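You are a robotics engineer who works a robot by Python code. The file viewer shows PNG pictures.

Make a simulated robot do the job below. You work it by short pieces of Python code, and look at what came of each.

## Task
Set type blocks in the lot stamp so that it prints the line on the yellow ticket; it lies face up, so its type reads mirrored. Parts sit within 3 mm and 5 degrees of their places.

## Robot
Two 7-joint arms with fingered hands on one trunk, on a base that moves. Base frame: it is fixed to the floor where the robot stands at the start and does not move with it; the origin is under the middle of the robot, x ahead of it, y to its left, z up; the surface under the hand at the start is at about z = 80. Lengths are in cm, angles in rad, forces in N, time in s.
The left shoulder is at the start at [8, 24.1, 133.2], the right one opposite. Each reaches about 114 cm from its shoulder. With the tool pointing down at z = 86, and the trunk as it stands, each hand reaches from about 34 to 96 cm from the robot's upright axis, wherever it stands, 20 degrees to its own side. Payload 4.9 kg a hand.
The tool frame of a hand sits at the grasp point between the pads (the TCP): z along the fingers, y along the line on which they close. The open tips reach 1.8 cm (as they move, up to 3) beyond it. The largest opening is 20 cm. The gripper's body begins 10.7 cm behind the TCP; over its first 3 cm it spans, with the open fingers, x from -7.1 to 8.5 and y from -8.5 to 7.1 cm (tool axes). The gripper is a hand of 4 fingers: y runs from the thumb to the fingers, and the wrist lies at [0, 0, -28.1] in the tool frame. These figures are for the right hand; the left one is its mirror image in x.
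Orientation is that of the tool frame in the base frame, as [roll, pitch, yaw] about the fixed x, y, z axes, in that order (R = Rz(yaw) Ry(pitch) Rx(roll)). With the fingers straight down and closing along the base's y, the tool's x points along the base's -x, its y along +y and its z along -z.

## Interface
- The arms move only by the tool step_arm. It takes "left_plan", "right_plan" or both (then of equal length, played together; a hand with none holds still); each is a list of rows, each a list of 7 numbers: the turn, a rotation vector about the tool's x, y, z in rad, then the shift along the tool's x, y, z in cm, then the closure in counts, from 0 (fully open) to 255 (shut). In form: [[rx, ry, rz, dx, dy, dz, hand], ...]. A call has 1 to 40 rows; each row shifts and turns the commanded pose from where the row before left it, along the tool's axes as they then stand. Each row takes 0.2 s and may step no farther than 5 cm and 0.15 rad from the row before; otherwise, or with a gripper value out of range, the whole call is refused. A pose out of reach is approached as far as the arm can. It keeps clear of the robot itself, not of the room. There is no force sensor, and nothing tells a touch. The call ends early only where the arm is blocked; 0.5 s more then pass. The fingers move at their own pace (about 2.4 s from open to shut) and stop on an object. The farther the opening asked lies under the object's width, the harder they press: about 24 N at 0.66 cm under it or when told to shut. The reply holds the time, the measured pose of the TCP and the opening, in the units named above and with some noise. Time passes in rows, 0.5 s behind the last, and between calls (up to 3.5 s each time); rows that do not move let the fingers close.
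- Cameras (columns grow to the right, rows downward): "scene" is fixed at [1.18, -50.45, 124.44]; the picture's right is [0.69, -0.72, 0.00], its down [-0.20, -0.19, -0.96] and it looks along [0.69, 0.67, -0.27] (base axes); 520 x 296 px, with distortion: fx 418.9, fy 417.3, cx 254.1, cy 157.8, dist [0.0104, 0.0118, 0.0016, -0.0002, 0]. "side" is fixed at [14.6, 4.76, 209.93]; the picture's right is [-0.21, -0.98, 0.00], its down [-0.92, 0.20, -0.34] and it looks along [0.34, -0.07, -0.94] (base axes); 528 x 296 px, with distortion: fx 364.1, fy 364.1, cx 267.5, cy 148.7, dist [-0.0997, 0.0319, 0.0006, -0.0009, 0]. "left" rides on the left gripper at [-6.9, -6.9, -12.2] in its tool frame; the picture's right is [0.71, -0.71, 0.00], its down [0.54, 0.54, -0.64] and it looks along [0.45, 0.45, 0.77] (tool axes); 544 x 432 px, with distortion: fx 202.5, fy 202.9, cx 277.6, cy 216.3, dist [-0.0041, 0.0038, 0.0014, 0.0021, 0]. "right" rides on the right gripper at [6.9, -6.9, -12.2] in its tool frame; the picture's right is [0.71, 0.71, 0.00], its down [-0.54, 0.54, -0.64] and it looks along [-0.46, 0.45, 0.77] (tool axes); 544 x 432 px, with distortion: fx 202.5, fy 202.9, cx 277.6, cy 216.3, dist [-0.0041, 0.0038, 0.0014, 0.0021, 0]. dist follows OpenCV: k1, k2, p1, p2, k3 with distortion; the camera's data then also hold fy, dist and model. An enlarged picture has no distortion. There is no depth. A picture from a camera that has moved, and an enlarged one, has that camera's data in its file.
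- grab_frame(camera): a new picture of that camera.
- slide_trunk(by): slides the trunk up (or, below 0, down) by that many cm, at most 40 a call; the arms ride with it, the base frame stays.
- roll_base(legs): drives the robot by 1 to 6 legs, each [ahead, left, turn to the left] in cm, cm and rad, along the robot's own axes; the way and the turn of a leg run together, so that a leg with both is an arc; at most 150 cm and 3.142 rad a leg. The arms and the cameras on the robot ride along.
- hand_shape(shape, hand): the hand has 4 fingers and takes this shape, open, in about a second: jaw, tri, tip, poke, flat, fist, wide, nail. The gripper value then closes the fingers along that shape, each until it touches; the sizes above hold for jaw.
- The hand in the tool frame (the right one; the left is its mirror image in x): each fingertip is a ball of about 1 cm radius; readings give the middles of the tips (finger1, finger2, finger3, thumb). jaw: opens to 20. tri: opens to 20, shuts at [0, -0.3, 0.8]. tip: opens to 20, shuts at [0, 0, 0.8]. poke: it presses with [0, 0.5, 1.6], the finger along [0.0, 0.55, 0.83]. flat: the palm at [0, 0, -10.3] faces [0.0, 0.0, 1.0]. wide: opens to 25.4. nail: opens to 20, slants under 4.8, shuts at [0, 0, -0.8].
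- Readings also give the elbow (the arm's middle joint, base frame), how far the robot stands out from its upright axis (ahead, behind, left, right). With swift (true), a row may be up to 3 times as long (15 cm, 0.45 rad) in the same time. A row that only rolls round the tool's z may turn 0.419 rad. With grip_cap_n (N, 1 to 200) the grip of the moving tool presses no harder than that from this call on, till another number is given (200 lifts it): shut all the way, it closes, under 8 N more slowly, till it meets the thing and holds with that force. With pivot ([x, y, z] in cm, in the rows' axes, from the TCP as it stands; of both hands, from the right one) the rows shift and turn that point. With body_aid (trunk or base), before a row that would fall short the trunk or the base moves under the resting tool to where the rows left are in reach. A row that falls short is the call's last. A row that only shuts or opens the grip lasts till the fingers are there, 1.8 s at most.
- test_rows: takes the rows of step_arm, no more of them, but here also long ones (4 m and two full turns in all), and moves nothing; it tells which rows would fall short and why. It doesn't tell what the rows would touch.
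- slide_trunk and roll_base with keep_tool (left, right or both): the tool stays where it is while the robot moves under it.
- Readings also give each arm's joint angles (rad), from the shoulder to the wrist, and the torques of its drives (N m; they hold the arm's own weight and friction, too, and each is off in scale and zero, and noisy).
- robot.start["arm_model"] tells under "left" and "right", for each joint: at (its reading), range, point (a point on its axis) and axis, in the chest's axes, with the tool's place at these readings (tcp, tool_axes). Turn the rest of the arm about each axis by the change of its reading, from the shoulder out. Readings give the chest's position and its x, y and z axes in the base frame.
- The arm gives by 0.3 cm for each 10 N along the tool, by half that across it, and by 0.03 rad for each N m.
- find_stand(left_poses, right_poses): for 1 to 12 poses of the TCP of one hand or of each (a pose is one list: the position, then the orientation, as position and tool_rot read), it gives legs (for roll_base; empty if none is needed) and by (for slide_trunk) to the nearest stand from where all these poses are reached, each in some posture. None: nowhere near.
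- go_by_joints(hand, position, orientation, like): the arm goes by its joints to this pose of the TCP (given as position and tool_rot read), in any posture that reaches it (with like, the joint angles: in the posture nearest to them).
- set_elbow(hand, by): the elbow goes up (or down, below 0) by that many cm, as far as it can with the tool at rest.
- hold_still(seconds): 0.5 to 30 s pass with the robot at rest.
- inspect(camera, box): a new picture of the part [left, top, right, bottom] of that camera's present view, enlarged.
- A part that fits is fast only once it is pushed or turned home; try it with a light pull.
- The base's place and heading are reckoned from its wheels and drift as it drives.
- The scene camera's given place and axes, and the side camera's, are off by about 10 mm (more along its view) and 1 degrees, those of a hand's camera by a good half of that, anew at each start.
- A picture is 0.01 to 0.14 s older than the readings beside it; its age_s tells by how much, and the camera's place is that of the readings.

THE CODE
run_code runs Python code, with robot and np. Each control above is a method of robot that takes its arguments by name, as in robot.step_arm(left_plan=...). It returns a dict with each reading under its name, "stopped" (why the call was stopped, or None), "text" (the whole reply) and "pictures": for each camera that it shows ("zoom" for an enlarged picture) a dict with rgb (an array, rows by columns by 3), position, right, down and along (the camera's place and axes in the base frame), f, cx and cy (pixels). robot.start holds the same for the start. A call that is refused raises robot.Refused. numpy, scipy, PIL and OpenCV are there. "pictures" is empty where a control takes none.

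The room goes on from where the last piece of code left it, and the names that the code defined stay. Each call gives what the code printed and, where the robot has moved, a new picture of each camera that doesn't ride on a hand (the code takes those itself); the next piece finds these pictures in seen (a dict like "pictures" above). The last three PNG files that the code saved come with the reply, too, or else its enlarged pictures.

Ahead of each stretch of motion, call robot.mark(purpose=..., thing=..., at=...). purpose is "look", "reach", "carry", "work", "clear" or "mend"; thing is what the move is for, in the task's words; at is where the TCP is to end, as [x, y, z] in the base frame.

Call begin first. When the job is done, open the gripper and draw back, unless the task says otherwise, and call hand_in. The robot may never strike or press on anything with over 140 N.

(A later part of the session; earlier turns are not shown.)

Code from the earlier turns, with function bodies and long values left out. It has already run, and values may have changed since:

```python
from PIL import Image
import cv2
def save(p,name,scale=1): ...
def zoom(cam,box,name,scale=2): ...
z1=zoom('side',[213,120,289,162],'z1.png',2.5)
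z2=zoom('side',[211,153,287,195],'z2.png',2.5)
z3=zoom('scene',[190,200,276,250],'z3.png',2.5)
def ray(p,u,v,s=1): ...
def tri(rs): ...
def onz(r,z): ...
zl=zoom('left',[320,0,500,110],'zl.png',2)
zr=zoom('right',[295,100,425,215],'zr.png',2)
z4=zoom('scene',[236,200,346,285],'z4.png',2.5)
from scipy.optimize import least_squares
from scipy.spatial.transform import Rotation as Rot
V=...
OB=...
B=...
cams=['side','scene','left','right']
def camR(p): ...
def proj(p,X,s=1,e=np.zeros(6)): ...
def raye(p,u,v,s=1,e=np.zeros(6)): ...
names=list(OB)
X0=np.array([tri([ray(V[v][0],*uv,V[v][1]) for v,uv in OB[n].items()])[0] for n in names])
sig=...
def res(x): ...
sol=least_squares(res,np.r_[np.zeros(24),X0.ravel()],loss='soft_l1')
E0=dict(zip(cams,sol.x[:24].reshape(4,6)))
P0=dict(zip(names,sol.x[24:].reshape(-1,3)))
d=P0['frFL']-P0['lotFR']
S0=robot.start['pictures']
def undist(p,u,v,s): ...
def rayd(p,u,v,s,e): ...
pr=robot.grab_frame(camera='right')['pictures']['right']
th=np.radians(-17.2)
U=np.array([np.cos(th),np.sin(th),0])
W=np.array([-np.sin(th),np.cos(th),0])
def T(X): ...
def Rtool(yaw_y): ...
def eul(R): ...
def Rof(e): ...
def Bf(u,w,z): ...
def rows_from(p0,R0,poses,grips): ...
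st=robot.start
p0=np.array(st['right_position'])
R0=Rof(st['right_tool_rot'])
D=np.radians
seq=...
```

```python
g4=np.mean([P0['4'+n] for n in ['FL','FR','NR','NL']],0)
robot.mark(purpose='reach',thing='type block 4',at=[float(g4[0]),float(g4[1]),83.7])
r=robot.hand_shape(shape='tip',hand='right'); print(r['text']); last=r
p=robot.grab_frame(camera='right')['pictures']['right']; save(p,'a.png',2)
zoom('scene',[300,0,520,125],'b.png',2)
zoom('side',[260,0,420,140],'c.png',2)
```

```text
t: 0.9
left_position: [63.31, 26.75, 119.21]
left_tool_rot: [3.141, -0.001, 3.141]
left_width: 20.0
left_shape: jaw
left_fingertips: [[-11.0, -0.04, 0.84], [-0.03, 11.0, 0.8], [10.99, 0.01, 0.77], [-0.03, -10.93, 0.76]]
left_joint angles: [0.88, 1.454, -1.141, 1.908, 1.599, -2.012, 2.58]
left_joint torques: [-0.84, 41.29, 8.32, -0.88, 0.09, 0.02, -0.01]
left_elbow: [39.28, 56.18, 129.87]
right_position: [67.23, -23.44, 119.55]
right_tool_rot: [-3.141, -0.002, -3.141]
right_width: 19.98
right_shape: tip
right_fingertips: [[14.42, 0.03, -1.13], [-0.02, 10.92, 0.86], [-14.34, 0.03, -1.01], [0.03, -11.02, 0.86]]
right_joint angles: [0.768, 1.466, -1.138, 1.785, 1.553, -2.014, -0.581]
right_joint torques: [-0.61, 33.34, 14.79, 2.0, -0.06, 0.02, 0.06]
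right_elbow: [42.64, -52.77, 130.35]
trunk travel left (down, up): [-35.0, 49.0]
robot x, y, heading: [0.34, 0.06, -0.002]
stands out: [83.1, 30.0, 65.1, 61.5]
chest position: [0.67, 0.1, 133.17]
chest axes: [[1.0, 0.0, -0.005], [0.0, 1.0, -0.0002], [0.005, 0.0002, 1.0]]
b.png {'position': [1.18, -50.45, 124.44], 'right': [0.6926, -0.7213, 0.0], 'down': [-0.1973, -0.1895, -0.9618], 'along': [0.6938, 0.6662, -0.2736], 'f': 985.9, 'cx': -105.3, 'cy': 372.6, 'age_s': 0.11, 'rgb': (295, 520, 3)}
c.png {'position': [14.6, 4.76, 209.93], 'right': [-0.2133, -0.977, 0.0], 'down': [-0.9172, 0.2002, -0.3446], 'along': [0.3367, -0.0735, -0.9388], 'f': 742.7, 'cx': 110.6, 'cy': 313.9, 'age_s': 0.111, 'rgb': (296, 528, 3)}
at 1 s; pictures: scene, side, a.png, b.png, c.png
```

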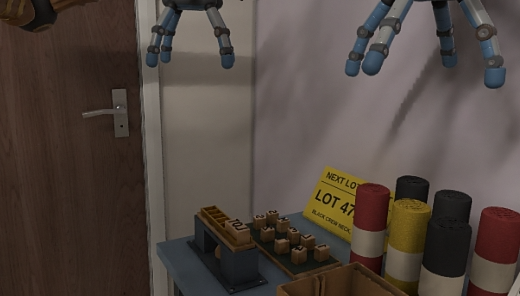

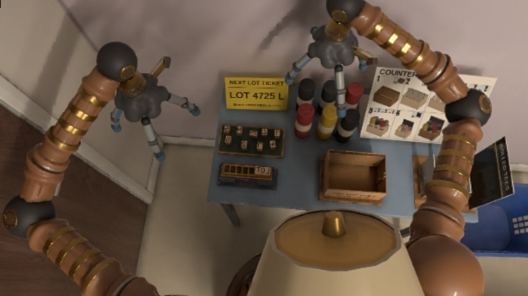

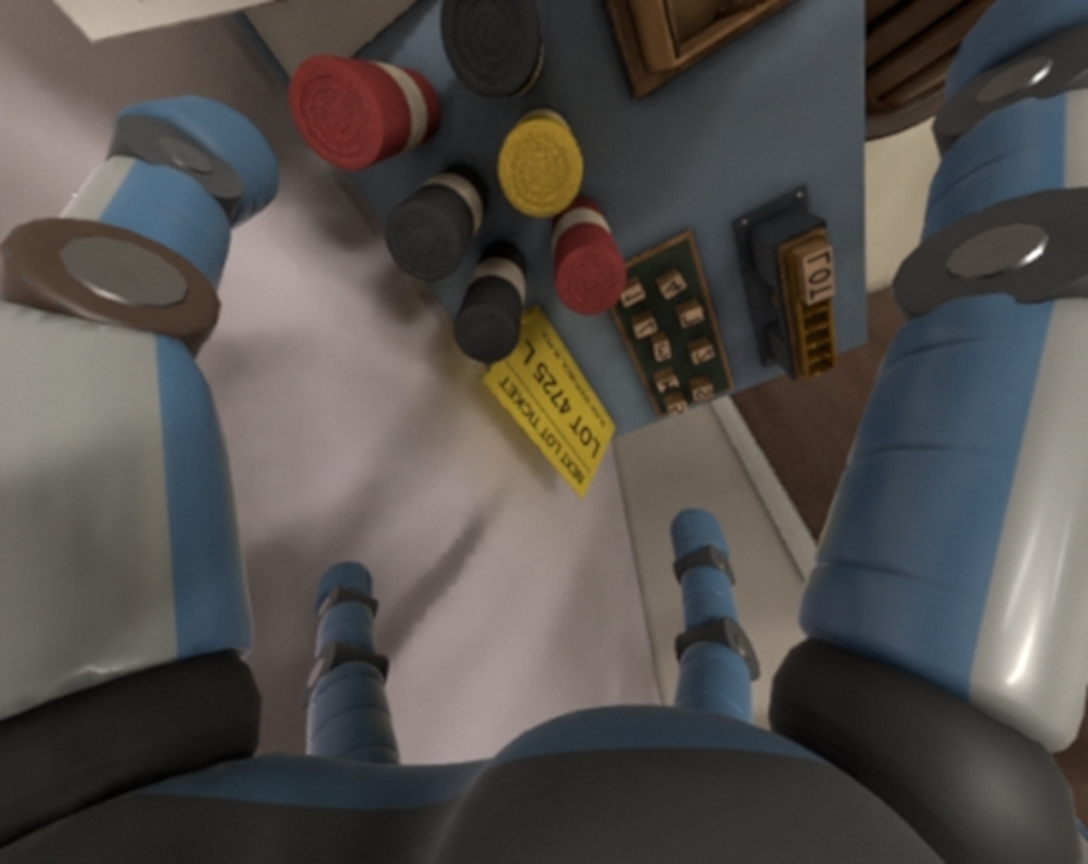

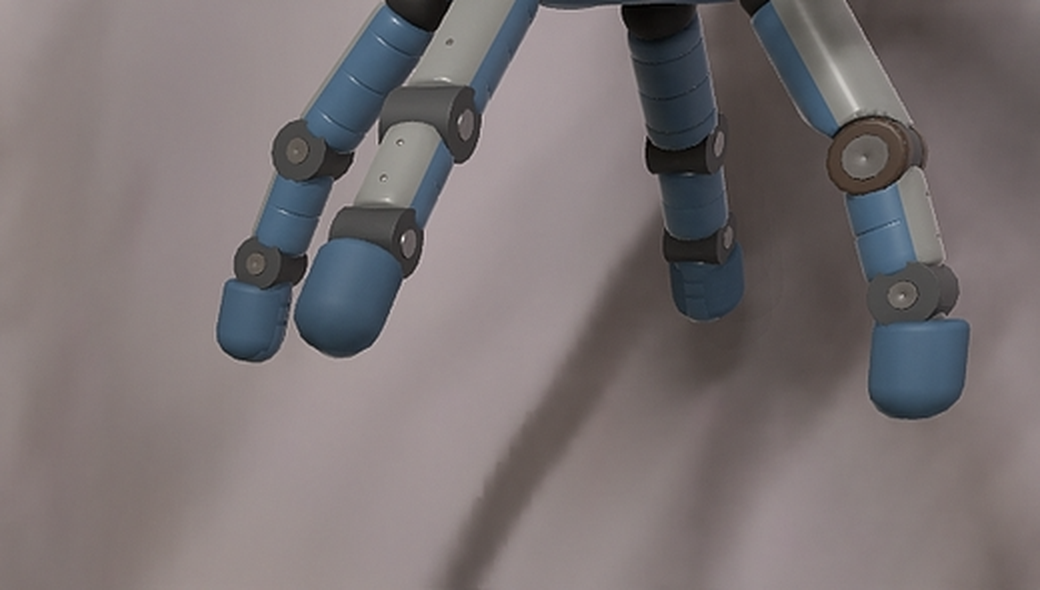

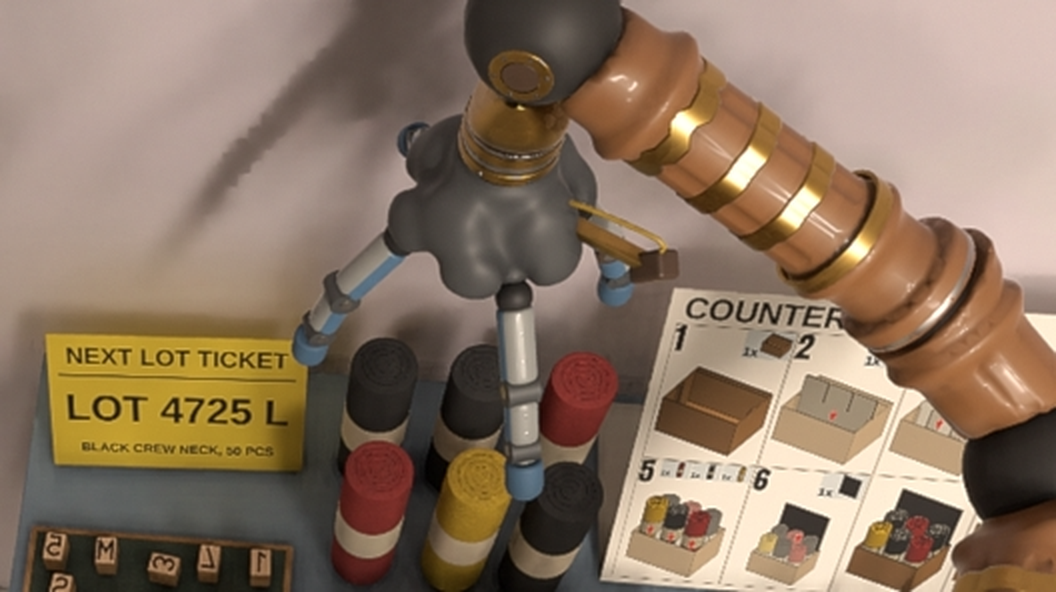

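```python
from scipy.interpolate import CubicSpline, PchipInterpolator
def Rt(yaw,roll=0.0,pitch=0.0):
    # yaw: heading of tool y; roll: about the pinch axis (tool y); pitch: about tool x
    return Rtool(yaw)@Rot.from_rotvec([0,roll,0]).as_matrix()@Rot.from_rotvec([pitch,0,0]).as_matrix()
def gof(w): return float(np.clip(255*(1-w/20),0,255))
ps=[np.array(robot.start['right_position']),np.array(last['right_position'])]
cmd={'p':np.mean(ps,0),'R':Rof(last['right_tool_rot']),'a':np.array([np.pi/2,0,0]),'g':0.0}
LOG=[]
def plan(wps,vmax=3.0,wmax=0.14,nmin=2,ease=True):
    # wps: list of (pos,(yaw,roll,pitch)); smooth path from the commanded pose
    Q=np.array([np.r_[cmd['p'],cmd['a']]]+[np.r_[p,a] for p,a in wps])
    seg=np.maximum(np.linalg.norm(np.diff(Q[:,:3],axis=0),axis=1)/vmax,np.linalg.norm(np.diff(Q[:,3:],axis=0),axis=1)/wmax)+1e-6
    s=np.r_[0,np.cumsum(seg)]; f=PchipInterpolator(s,Q,axis=0)
    ss=np.linspace(0,s[-1],2001); q=f(ss)
    c=np.r_[0,np.cumsum(np.maximum(np.linalg.norm(np.diff(q[:,:3],axis=0),axis=1)/vmax,np.linalg.norm(np.diff(q[:,3:],axis=0),axis=1)/wmax)+1e-9)]
    n=max(nmin,int(np.ceil(c[-1])))
    while True:
        k=np.arange(n); v=np.minimum(1,np.minimum((k+0.7)/2.2,(n-1-k+0.5)/2.5)) if ease else np.ones(n)
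        if v.sum()>=c[-1]: break
        n+=1
    t=np.interp(np.cumsum(v)/v.sum()*c[-1],c,ss)
    return f(t)
def mkrows(qs,g):
    gs=[g]*len(qs) if np.isscalar(g) else g
    return rows_from(cmd['p'],cmd['R'],[(q[:3],Rt(*q[3:])) for q in qs],gs),gs
def run(qs,g=None,**kw):
    global last
    if g is None: g=cmd['g']
    rows,gs=mkrows(qs,g)
    r=robot.step_arm(right_plan=rows,**kw); last=r; LOG.append(r)
    cmd.update(p=np.array(qs[-1][:3]),a=np.array(qs[-1][3:]),R=Rt(*qs[-1][3:]),g=gs[-1])
    Rm=Rof(r['right_tool_rot'])
    print('rows',len(rows),'t',r['t'],'stopped',r['stopped'],'| meas',T(np.array(r['right_position'])),'err(T)',T(np.array(r['right_position'])-cmd['p']),'rot err deg',np.degrees(Rot.from_matrix(cmd['R'].T@Rm).as_rotvec()),'w',r['right_width'])
    print(' tips',r['right_fingertips'],'\n joints',r['right_joint angles'],'torq',r['right_joint torques'],'elbow',r['right_elbow'],'trunk',r['trunk travel left (down, up)'])
    if r['stopped']: print(r['text'])
    return r
qs=plan([(Bf(61.5,12.0,102.5),(D(-7.5),0,0))])
print(len(qs)); print(robot.test_rows(right_plan=mkrows(qs,gof(3.2))[0])['text'])
robot.mark(purpose='reach',thing='type block 4',at=[float(g4[0]),float(g4[1]),84.1])
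r=run(qs,gof(3.2)); print(r['pictures'].keys())
h1=robot.grab_frame(camera='right')['pictures']['right']; save(h1,'a.png',2); print({k:v for k,v in h1.items() if k!='rgb'})
```

```text
15
every row is in reach
right fingertips at the last pose, as now bent (base frame): [[64.1, 7.5, 103.7], [73.1, -8.2, 101.8], [60.4, -21.1, 103.6], [51.4, -5.3, 101.7]]
rows 15 t 5.0 stopped None | meas [ 61.414  11.945 102.57 ] err(T) [-0.086 -0.055  0.07 ] rot err deg [-0.263  0.    -0.121] w 3.29
 tips [[14.58, 0.03, -1.23], [0.07, 2.53, 0.77], [-14.65, 0.0, -1.27], [-0.02, -2.59, 0.85]] 
 joints [0.6, 1.501, -1.573, 1.92, 1.496, -1.592, 1.449] torq [-0.04, 30.45, 15.89, 1.74, -0.19, 0.2, -0.05] elbow [47.24, -45.84, 130.47] trunk [-35.0, 49.0]
dict_keys([])
{'position': array([ 56.13,   0.9 , 114.8 ]), 'right': array([0.793, 0.609, 0.003]), 'down': array([ 0.464, -0.607,  0.646]), 'along': array([ 0.395, -0.511, -0.763]), 'f': 202.5, 'cx': 277.6, 'cy': 216.3, 'fy': 202.9, 'dist': array([-0.004,  0.004,  0.001,  0.002,  0.   ]), 'model': 'radial', 'age_s': 0.126}
at 5 s; pictures: scene, side, a.png
```

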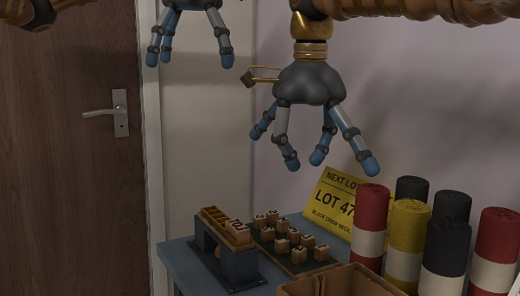

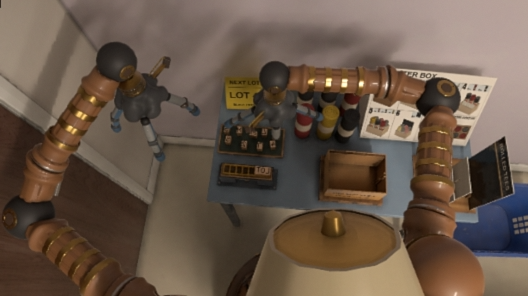

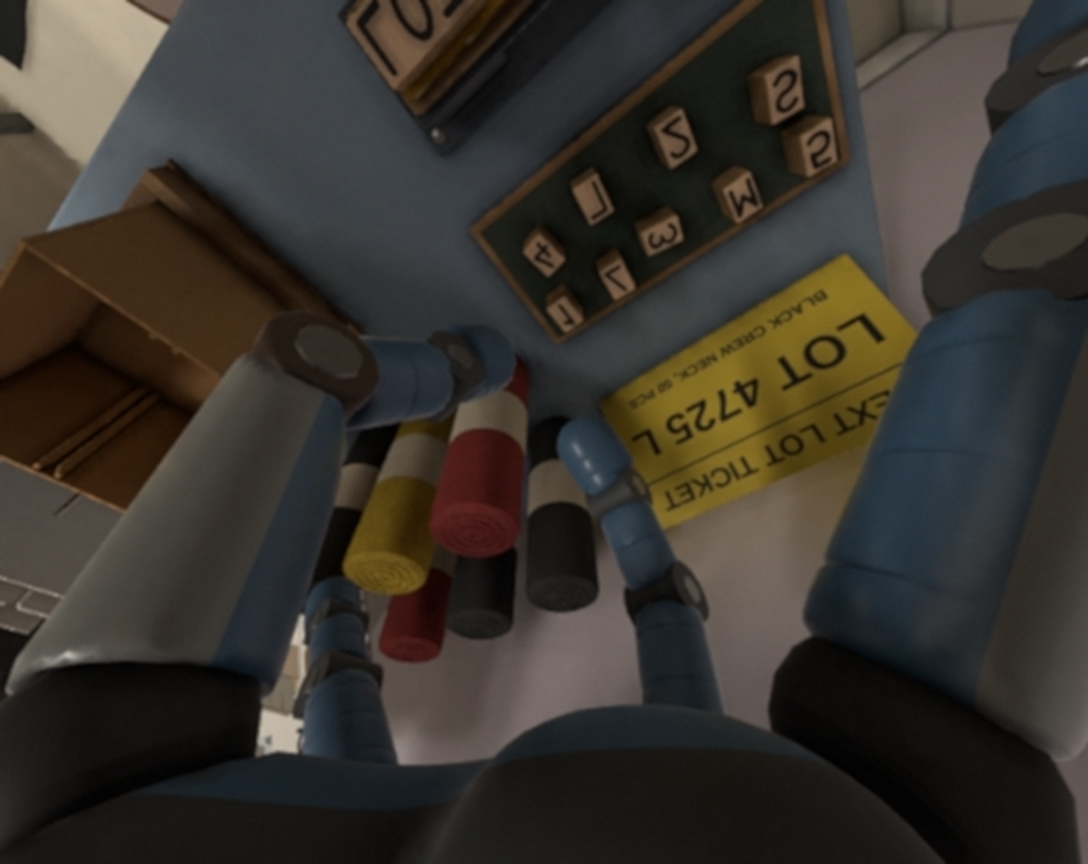

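```python
def meas(r=None):
    r=r or last
    return np.array(r['right_position']),Rof(r['right_tool_rot'])
h1a=zoom('right',[250,75,350,175],'a.png',2)
h1b=zoom('right',[315,15,430,115],'b.png',2)
h1c=zoom('right',[210,150,330,265],'c.png',2)
```

```text
a.png {'position': [56.13, 0.9, 114.8], 'right': [0.7932, 0.6089, 0.0028], 'down': [0.4635, -0.6067, 0.6457], 'along': [0.3949, -0.5109, -0.7635], 'f': 878.0, 'cx': 175.7, 'cy': 614.1, 'age_s': 0.126, 'rgb': (435, 544, 3)}
b.png {'position': [56.13, 0.9, 114.8], 'right': [0.7932, 0.6089, 0.0028], 'down': [0.4635, -0.6067, 0.6457], 'along': [0.3949, -0.5109, -0.7635], 'f': 877.3, 'cx': -137.4, 'cy': 873.5, 'age_s': 0.126, 'rgb': (435, 544, 3)}
c.png {'position': [56.13, 0.9, 114.8], 'right': [0.7932, 0.6089, 0.0028], 'down': [0.4635, -0.6067, 0.6457], 'along': [0.3949, -0.5109, -0.7635], 'f': 765.9, 'cx': 301.4, 'cy': 251.2, 'age_s': 0.126, 'rgb': (435, 544, 3)}
at 5 s; pictures: a.png, b.png, c.png
```

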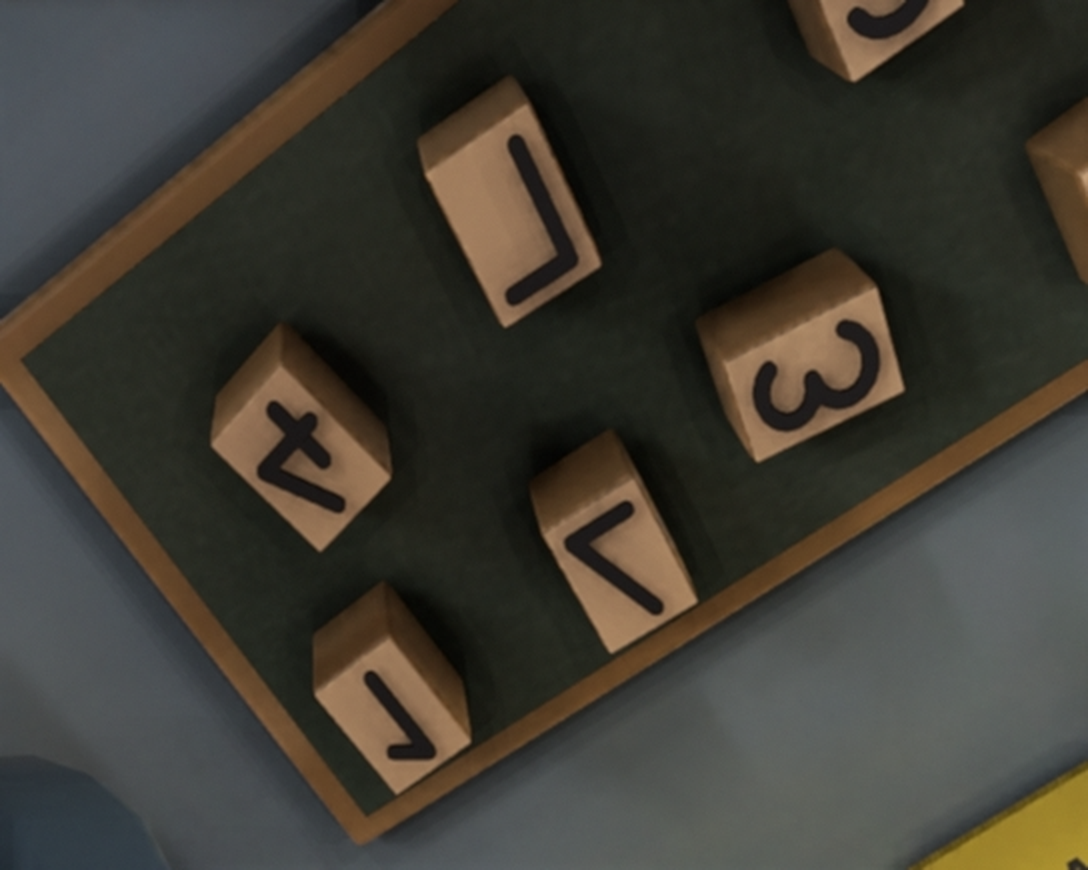

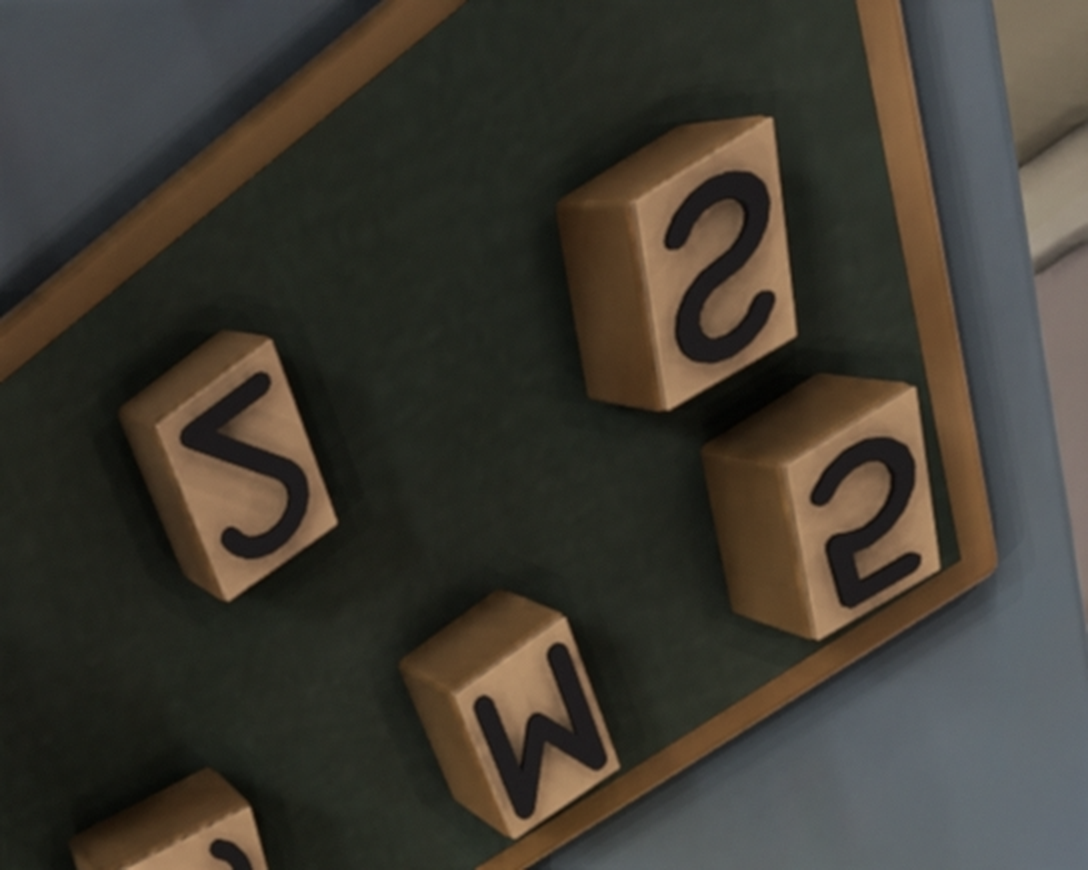

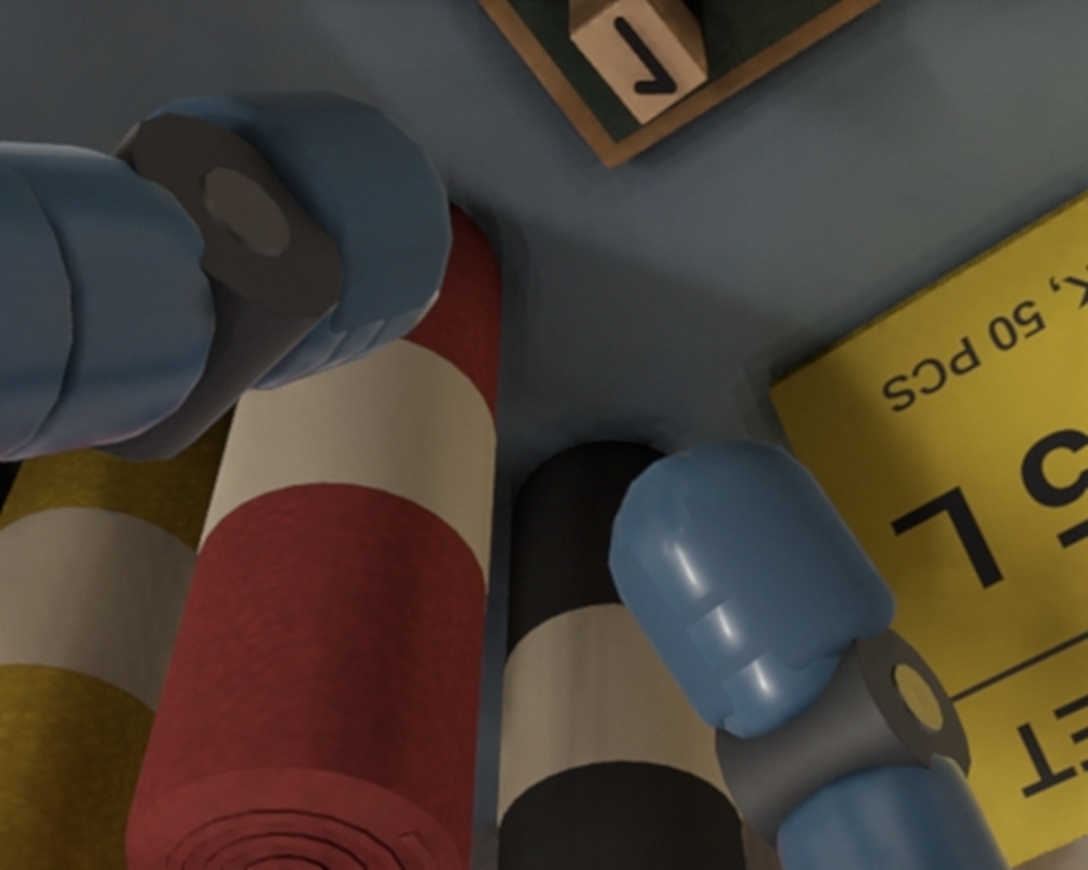

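```python
from scipy.ndimage import map_coordinates, gaussian_filter
from PIL import ImageDraw
V.update({'h1a':(h1a,2,'right'),'h1b':(h1b,2,'right')})
def addc(view,b,NR,NL,FL,FR):
    for n,uv in zip(['NR','NL','FL','FR'],[NR,NL,FL,FR]): OB.setdefault(b+n,{})[view]=uv
addc('h1a','4',(210,440),(283,372),(391,478),(320,551)); addc('h1a','L',(424,175),(530,104),(602,265),(506,327)); addc('h1a','7',(543,535),(633,478),(698,603),(611,653))
addc('h1b','2',(157,426),(272,338),(338,523),(228,602)); addc('h1b','5',(786,463),(915,385),(941,569),(820,640))
OB['trFR']['h1a']=(360,845); OB['trFL']['h1b']=(998,567)
sol=least_squares(res,sol.x,loss='soft_l1')
E0=dict(zip(cams,sol.x[:24].reshape(4,6))); P0=dict(zip(names,sol.x[24:].reshape(-1,3)))
print(np.sqrt(np.mean(sol.fun**2)),E0)
def quad(c):
    c=np.array([T(x) for x in c]); up=(c[0]+c[1]-c[2]-c[3])/2; lf=(c[0]+c[3]-c[1]-c[2])/2
    return c.mean(0),np.linalg.norm(up),np.linalg.norm(lf),(np.arctan2(up[1],up[0])+np.arctan2(-lf[0],lf[1]))/2
BL={}
for b in B:
    c,l,w_,y=quad([P0[b+n] for n in ['FL','FR','NR','NL']]); BL[b]=np.r_[c[:2],y]; zt0=c[2]; print(b,c,l,w_,np.degrees(y))
for b,p,cs in [('1',h1a,[(471,742),(397,795),(313,693),(387,640)]),('3',h1a,[(906,390),(757,463),(725,363),(877,287)]),('S',h1b,[(797,337),(668,412),(636,203),(773,116)]),('M',h1b,[(620,767),(514,839),(453,689),(565,615)])]:
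    c,l,w_,y=quad([onz(raye(p,*uv,2,E0['right']),zt0) for uv in cs]); BL[b]=np.r_[c[:2],y+(np.pi/2 if b=='3' else 0)]; print(b,c,l,w_,np.degrees(y))
for n in names[:13]: print(n,T(P0[n]))

TB=np.array([U,W,[0,0,1]]).T   # table -> base
def boxpts(c,R,dims):
    # c: centre of top face, R: axes (long, wide, up)
    l,w,h=dims
    s=np.array([[a*l/2,b*w/2,-k*h] for k in (0,1) for a,b in ((1,1),(1,-1),(-1,-1),(-1,1))])
    return c+s@R.T
BE=[(0,1,(2,1),(0,1)),(1,2,(2,1),(1,-1)),(2,3,(2,1),(0,-1)),(3,0,(2,1),(1,1)),
    (4,5,(2,-1),(0,1)),(5,6,(2,-1),(1,-1)),(6,7,(2,-1),(0,-1)),(7,4,(2,-1),(1,1)),
    (0,4,(0,1),(1,1)),(1,5,(0,1),(1,-1)),(2,6,(0,-1),(1,-1)),(3,7,(0,-1),(1,1))]
def Rz(a): return Rot.from_rotvec([0,0,a]).as_matrix()
def occl(o,X,boxes):
    hit=np.zeros(len(X),bool)
    for c,R,(l,w,h) in boxes:
        oo=(o-c)@R; dd=(X-o)@R; lo=np.array([-l/2,-w/2,-h]); hi=np.array([l/2,w/2,0])
        with np.errstate(divide='ignore',invalid='ignore'):
            t1=(lo-oo)/dd;t2=(hi-oo)/dd
        tn=np.minimum(t1,t2).max(1);tf=np.maximum(t1,t2).min(1)
        hit|=(tn<tf)&(tn<1-0.03/np.linalg.norm(dd,axis=1))&(tf>0)&((tf-tn)*np.linalg.norm(dd,axis=1)>0.01)
    return hit
def campos(p,e): return np.array(p['position'])+camR(p)@e[:3]
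def lin(p):
    if '_g' not in p: p['_g']=gaussian_filter(np.asarray(p['rgb'],float),(0.6,0.6,0))
    return p['_g']
def findedges(p,uv,n,rad,chan=(1,0.3,0),sign=0,thr=3.0):
    g=lin(p)@np.array(chan,float); ts=np.arange(-rad-1,rad+1.01,0.25); tg=np.stack([-n[:,1],n[:,0]],1)
    pr=0
    for k in (-1.5,0,1.5):
        P=uv[:,None,:]+ts[None,:,None]*n[:,None,:]+k*tg[:,None,:]
        pr=pr+map_coordinates(g,[P[...,1],P[...,0]],order=1,mode='nearest')/3
    d=(pr[:,4:]-pr[:,:-4]); tt=ts[2:-2]
    d=np.abs(d) if sign==0 else d*sign
    i=np.argmax(d*np.exp(-0.5*(tt/(1.3*rad))**2),1); off=np.zeros(len(uv)); ok=np.zeros(len(uv),bool)
    for j in range(len(uv)):
        a=i[j]
        if a<2 or a>len(tt)-3 or d[j,a]<thr: continue
        sl=slice(max(0,a-6),a+7); wv=np.clip(d[j,sl]-0.5*d[j,a],0,None); off[j]=(wv*tt[sl]).sum()/wv.sum(); ok[j]=True
    H,Wd=g.shape; ok&=(uv[:,0]>4)&(uv[:,0]<Wd-5)&(uv[:,1]>4)&(uv[:,1]<H-5)
    return uv+off[:,None]*n,ok
def overlay(p,segs,e,name,s=2,pts=None):
    im=Image.fromarray(np.asarray(p['rgb']).astype(np.uint8)).resize((int(p['rgb'].shape[1]*s),int(p['rgb'].shape[0]*s)),Image.LANCZOS); d=ImageDraw.Draw(im)
    for sg in segs:
        q=proj(p,np.array(sg[:2]),s,e); d.line([tuple(q[0]),tuple(q[1])],fill=sg[2] if len(sg)>2 else (0,255,0),width=1)
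    if pts is not None:
        for q in pts: q=(q+0.5)*s-0.5; d.ellipse([q[0]-1.2,q[1]-1.2,q[0]+1.2,q[1]+1.2],fill=(255,0,0))
    im.save(name)
def boxsegs(c,R,dims,o=None):
    P=boxpts(c,R,dims); out=[]
    for a,b,f1,f2 in BE:
        if o is None or any((o-P[a])@R[:,f[0]]*f[1]>0 for f in (f1,f2)): out.append((P[a],P[b]))
    return out
dims=[2.5,1.75,3.1]
for p,nm in [(h1a,'a.png'),(h1b,'b.png')]:
    overlay(p,sum([boxsegs(Bf(v[0],v[1],zt0),TB@Rz(v[2]),dims,campos(p,E0['right'])) for v in BL.values()],[]),E0['right'],nm)
```

```text
0.7436213438972255 {'side': array([ 0.06 , -0.074,  0.555,  0.006, -0.008,  0.003]), 'scene': array([ 0.597,  0.022,  0.262, -0.007,  0.01 , -0.021]), 'left': array([-0.129,  0.339,  0.667, -0.006, -0.003,  0.001]), 'right': array([ 0.615,  0.171,  0.509, -0.005,  0.017,  0.003])}
4 [61.519 12.177 84.092] 2.477084643740585 1.6805196478268116 9.581219534873874
L [60.525 16.931 84.093] 2.504053105299342 1.7366260745306021 -3.0635464343941377
2 [60.628 22.827 84.091] 2.4773352668565836 1.7213374240902404 -0.8795718749401471
7 [66.135 15.668 84.091] 2.5138056325306004 1.7191940548650677 -1.8135641061344419
5 [66.17  29.937 84.095] 2.538218951803109 1.7031893049812696 -3.0126580460365737
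1 [66.116 10.897 84.095] 2.520312804163364 1.675842063532775 2.935686683195491
3 [65.233 19.748 84.095] 1.708694607115628 2.5120942578276138 -8.472829812568852
S [62.153 28.91  84.095] 2.4994067233359165 1.69913726828194 -6.006614718583573
M [66.134 25.182 84.095] 2.544551682517811 1.6991694669064512 1.1404446431080406
rNL [46.034 30.568 80.895]
rFL [52.001 30.593 80.898]
rFR [51.947 10.315 80.897]
lotNR [47.641 11.949 90.903]
lotFR [50.176 12.01  90.906]
lotFL [50.204 17.269 90.935]
lotNL [47.66  17.213 90.991]
frNL [47.326 28.393 89.307]
frFL [50.662 28.429 89.293]
trNL [57.562 32.792 81.02 ]
trNR [57.475  8.062 81.128]
trFR [69.197  8.116 81.226]
trFL [69.422 32.884 80.836]
at 5 s; pictures: a.png, b.png
```

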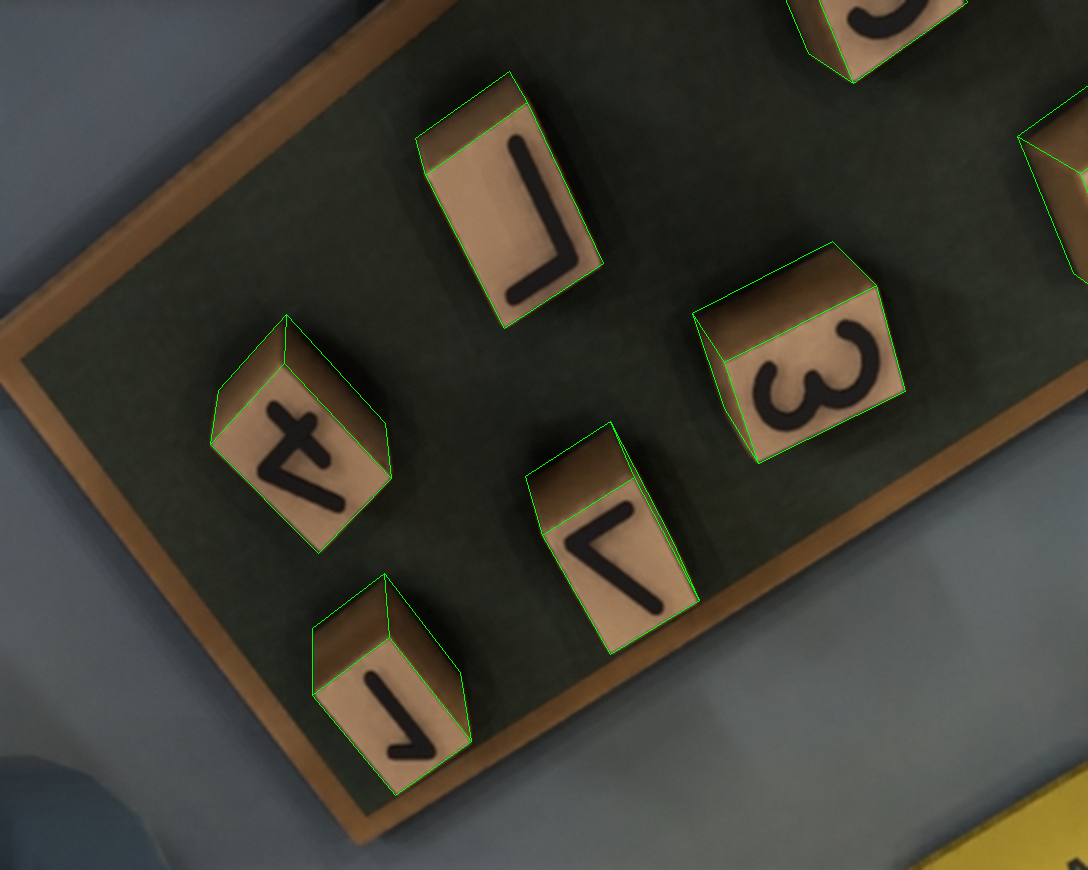

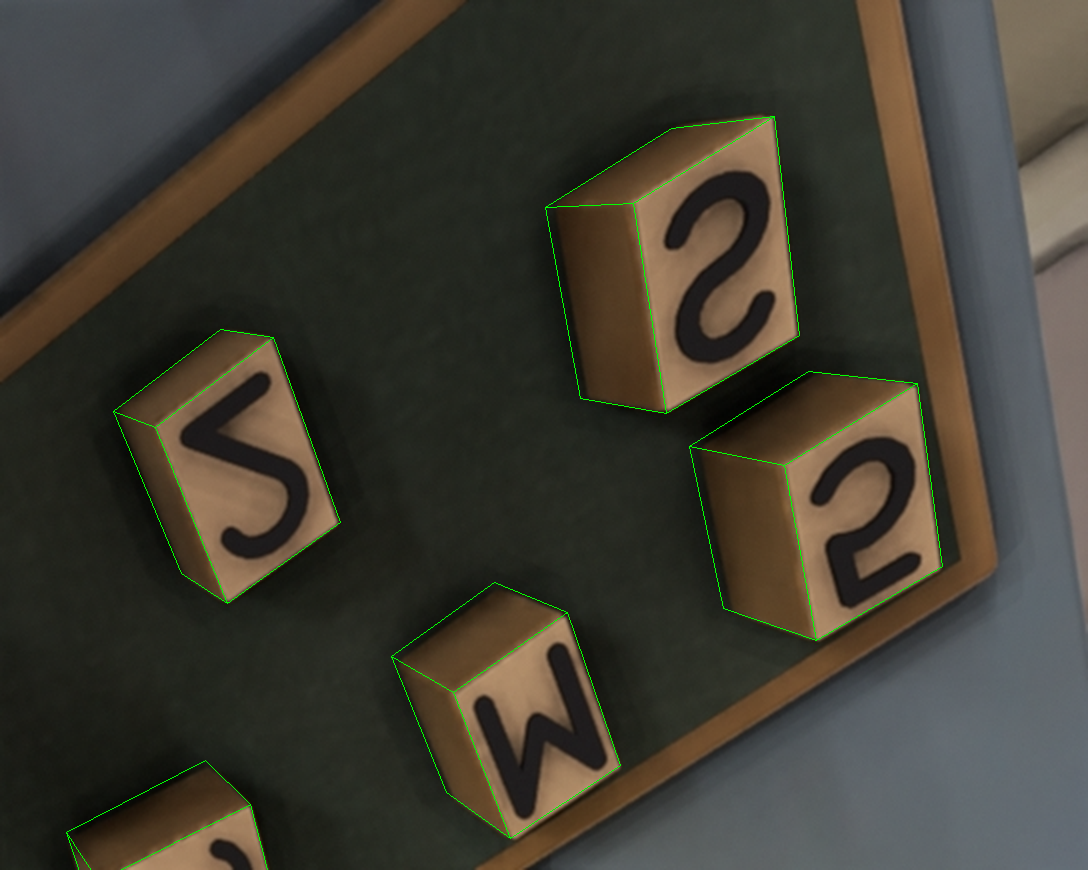

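```python
VIEWS=[]   # dict(p=picture, cam=, pose=id, blocks=[names present on the tray], mask=fn or None)
ALL=list(BL)
def addview(p,cam,pose,blocks=None,use=None,stamp=False,mask=None,placed=()):
    VIEWS.append(dict(p=p,cam=cam,pose=pose,blocks=list(blocks if blocks is not None else ALL),use=use,stamp=stamp,mask=mask,placed=list(placed)))
addview(z1,'side','s');addview(z4,'scene','c',use=['4','1','L','7','2','M']);addview(zr,'right','r0',use=['4','L','7','2','3','M']);addview(h1a,'right','r1');addview(h1b,'right','r1')
M={'E_'+c:E0[c].copy() for c in cams}
M.update({'b'+b:BL[b].copy() for b in BL}); M['dims']=np.array([2.5,1.7,2.75]); M['zt']=np.array([zt0])
def Ev(M,v): return M['E_'+v['cam']]+M.get('P_'+v['pose'],0)
def bpose(M,b): x=M['b'+b]; return Bf(x[0],x[1],M['zt'][0]),TB@Rz(x[2])
def fingermask(p,uv):
    g=lin(p); c=np.stack([map_coordinates(g[...,k],[uv[:,1],uv[:,0]],order=1,mode='nearest') for k in range(3)],1)
    return (c[:,2]>1.45*c[:,0]+4)
def collect(v,M,rad):
    p=v['p'];e=Ev(M,v);o=campos(p,e); boxes=[(*bpose(M,b),M['dims']) for b in v['blocks']]; out=[]
    for b in (v['use'] if v['use'] is not None else v['blocks']):
        c,R=bpose(M,b);P=boxpts(c,R,M['dims'])
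        for k,(a,bb,f1,f2) in enumerate(BE):
            cosv=[(o-P[a])@R[:,f[0]]*f[1]/np.linalg.norm(o-P[a]) for f in (f1,f2)]
            if not(max(cosv)>0.12 and min(cosv)<-0.0): continue
            t=np.linspace(0.2,0.8,7); X=P[a]+t[:,None]*(P[bb]-P[a])
            if ((X-o)@np.array(p['along'])).min()<1: continue
            q=proj(p,P[[a,bb]],1,e); tg=q[1]-q[0]
            if np.linalg.norm(tg)<8: continue
            n=np.array([tg[1],-tg[0]])/np.linalg.norm(tg); cen=proj(p,P.mean(0),1,e)[0]
            if (q[0]-cen)@n<0: n=-n
            uv=proj(p,X,1,e); f,ok=findedges(p,uv,np.tile(n,(len(t),1)),rad,chan=(1,0,-0.3),sign=-1,thr=4)
            ok&=~occl(o,X,boxes)
            Xo=o+(X-o)*1.6; ok&=~occl(o,Xo,[bx for bx,nm in zip(boxes,v['blocks']) if nm!=b])
            ok&=~fingermask(p,uv-4*n)&~fingermask(p,uv+4*n)
            if v['mask'] is not None: ok&=v['mask'](uv)
            if ok.sum()>=2: out.append(('b',b,a,bb,f[ok],1.0 if k<4 else (0.7 if k>=8 else 0.5)))
    return out
def segres(p,e,A,Bp,f):
    q=proj(p,np.array([A,Bp]),1,e); tg=q[1]-q[0]; n=np.array([tg[1],-tg[0]])/np.linalg.norm(tg); return (f-q[0])@n
def fit(M,keys,views,rads=(4,2.5,2),usepts=True,verbose=True):
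    for v in views:
        if v['cam']=='right' and 'P_'+v['pose'] not in M: M['P_'+v['pose']]=np.zeros(6)
    keys=list(keys)+[k for k in sorted({'P_'+v['pose'] for v in views if v['cam']=='right'}) if k not in keys]
    sz=[len(M[k]) for k in keys]; ix=np.r_[0,np.cumsum(sz)]
    def unpack(x):
        N=dict(M); N.update({k:x[ix[i]:ix[i+1]] for i,k in enumerate(keys)}); return N
    for rad in rads:
        obs=[collect(v,M,rad)+(collect_stamp(v,M,rad) if v['stamp'] else []) for v in views]
        def f(x,split=False):
            N=unpack(x); r=[]; rv=[]
            BP={b:boxpts(*bpose(N,b),N['dims']) for b in ALL}
            SS=stampsegs(N) if any(v['stamp'] for v in views) else None
            for v,ob in zip(views,obs):
                p=v['p'];e=Ev(N,v)
                if not ob: rv.append(np.zeros(0)); continue
                A=np.array([BP[o[1]][o[2]] if o[0]=='b' else SS[o[1]][0] for o in ob]);Bq=np.array([BP[o[1]][o[3]] if o[0]=='b' else SS[o[1]][1] for o in ob])
                qa=proj(p,A,1,e);qb=proj(p,Bq,1,e);tg=qb-qa;n=np.stack([tg[:,1],-tg[:,0]],1)/np.linalg.norm(tg,axis=1)[:,None]
                rv.append(np.concatenate([((o[4]-qa[i])@n[i])*o[5] for i,o in enumerate(ob)]))
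            if split: return rv
            r=[np.sign(a)*np.sqrt(2*np.log1p((a/0.7)**2/2))*0.7 for a in rv]
            for k in keys:
                if k.startswith('E_'): r.append(N[k]/(np.array(sig[k[2:]])*1.3))
                if k.startswith('P_'): r.append(N[k]/np.array([.03,.03,.03,.0012,.0012,.0012]))
            return np.concatenate(r)
        s=least_squares(f,np.concatenate([M[k] for k in keys]),x_scale='jac',max_nfev=25)
        M.update({k:np.array(v) for k,v in unpack(s.x).items()})
    if verbose: print('rms/n per view',[(v['pose'],round(float(np.sqrt(np.mean(a**2))),2) if len(a) else None,len(a)) for v,a in zip(views,f(s.x,True))])
    cov=np.linalg.pinv(s.jac.T@s.jac); sd=np.sqrt(np.diag(cov))
    return obs,{k:sd[ix[i]:ix[i+1]] for i,k in enumerate(keys)}
import time; t0=time.time()
obs,sd=fit(M,['E_side','E_scene','E_right','dims','zt']+['b'+b for b in ALL],VIEWS)
print(time.time()-t0)
for k in M: print(k,M[k],sd.get(k))
for n,a,b,c,d in [('red',(916,328),(1119,566),(589,281),(475,529)),('yellow',(992,335),(1238,612),(540,170),(388,570))]:
    X,e=tri([rayd(S0['side'],*a,3,M['E_side']),rayd(S0['scene'],*b,3,M['E_scene']),rayd(pr,*c,2,M['E_right']),rayd(h1,*d,2,M['E_right'])]); print(n,X,T(X),e)
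    if n=='red':
        RED=X
        for p,uv in [(h1,(431,522)),(h1,(519,535)),(pr,(553,275)),(pr,(626,285))]:
            o,dd=rayd(p,*uv,2,M['E_right']); print(' radius',np.linalg.norm(onz((o,dd),X[2])-X))
```

```text
rms/n per view [('s', 0.12, 294), ('c', 0.25, 203), ('r0', 0.26, 206), ('r1', 0.18, 209), ('r1', 0.15, 186)]
10.484336376190186
E_side [-0.353 -0.046 -1.863  0.004 -0.005  0.004] [0.52  0.559 0.814 0.004 0.004 0.005]
E_scene [ 0.226  0.196 -1.395 -0.008  0.011 -0.018] [0.437 0.453 0.53  0.003 0.005 0.003]
E_left [-0.129  0.339  0.667 -0.006 -0.003  0.001] None
E_right [ 0.587 -0.014  0.299 -0.005  0.016  0.004] [0.142 0.287 0.348 0.002 0.004 0.004]
b4 [61.425 12.167  0.189] [0.093 0.084 0.012]
bL [60.417 17.036 -0.063] [0.104 0.099 0.01 ]
b2 [60.518 23.048 -0.017] [0.119 0.122 0.01 ]
b7 [66.152 15.729 -0.036] [0.082 0.083 0.012]
b5 [66.215 30.322 -0.049] [0.129 0.151 0.013]
b1 [66.136 10.869  0.053] [0.077 0.072 0.013]
b3 [65.231 19.897  1.419] [0.095 0.1   0.013]
bS [62.077 29.279 -0.109] [0.135 0.149 0.012]
bM [66.195 25.456  0.035] [0.11  0.125 0.011]
dims [2.59  1.783 2.776] [0.016 0.013 0.024]
zt [83.415] [0.449]
P_r0 [ 0.002 -0.005  0.003  0.    -0.     0.   ] [0.03  0.03  0.03  0.001 0.001 0.001]
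P_r1 [ 0.002  0.005 -0.003 -0.     0.001 -0.   ] [0.03  0.03  0.03  0.001 0.001 0.001]
red [ 66.317 -18.994  98.715] [68.968  1.465 98.715] [0.36, 0.11, 0.25, 0.22]
 radius 2.9756366384970687
 radius 2.6900339784278327
 radius 3.0914335997813236
 radius 2.957987562058925
yellow [ 63.705 -27.197  98.813] [68.898 -7.143 98.813] [0.16, 0.26, 0.22, 0.31]
at 5 s; pictures: none, as the robot has not moved
```

```python
qs=plan([(Bf(61.43,12.2,87.8),(th+D(10),0,0))])
r=run(qs,gof(3.2))
h2=robot.grab_frame(camera='right')['pictures']['right']; save(h2,'a.png',2)
h2a=zoom('right',[215,105,350,225],'b.png',2)
c2=zoom('scene',[250,185,350,275],'c.png',2.5)
```

```text
rows 8 t 6.9 stopped None | meas [61.435 12.182 87.86 ] err(T) [ 0.005 -0.018  0.06 ] rot err deg [-0.206 -0.115  0.179] w 3.29
 tips [[14.58, 0.03, -1.23], [0.07, 2.53, 0.77], [-14.65, 0.0, -1.27], [0.01, -2.46, 0.77]] 
 joints [0.586, 1.344, -1.765, 1.836, 1.292, -1.447, 1.421] torq [-0.11, 30.79, 15.48, 4.2, -0.1, 0.04, 0.04] elbow [46.15, -44.56, 122.27] trunk [-35.0, 49.0]
b.png {'position': [56.22, 1.24, 99.95], 'right': [0.7925, 0.6099, 0.0023], 'down': [0.4644, -0.6061, 0.6458], 'along': [0.3953, -0.5107, -0.7635], 'f': 732.8, 'cx': 255.0, 'cy': 403.7, 'age_s': 0.118, 'rgb': (435, 544, 3)}
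c.png {'position': [1.18, -50.45, 124.44], 'right': [0.6926, -0.7213, 0.0], 'down': [-0.1973, -0.1895, -0.9618], 'along': [0.6938, 0.6662, -0.2736], 'f': 1372.4, 'cx': 109.7, 'cy': -89.3, 'age_s': 0.127, 'rgb': (295, 520, 3)}
at 7 s; pictures: scene, side, a.png, b.png, c.png
```

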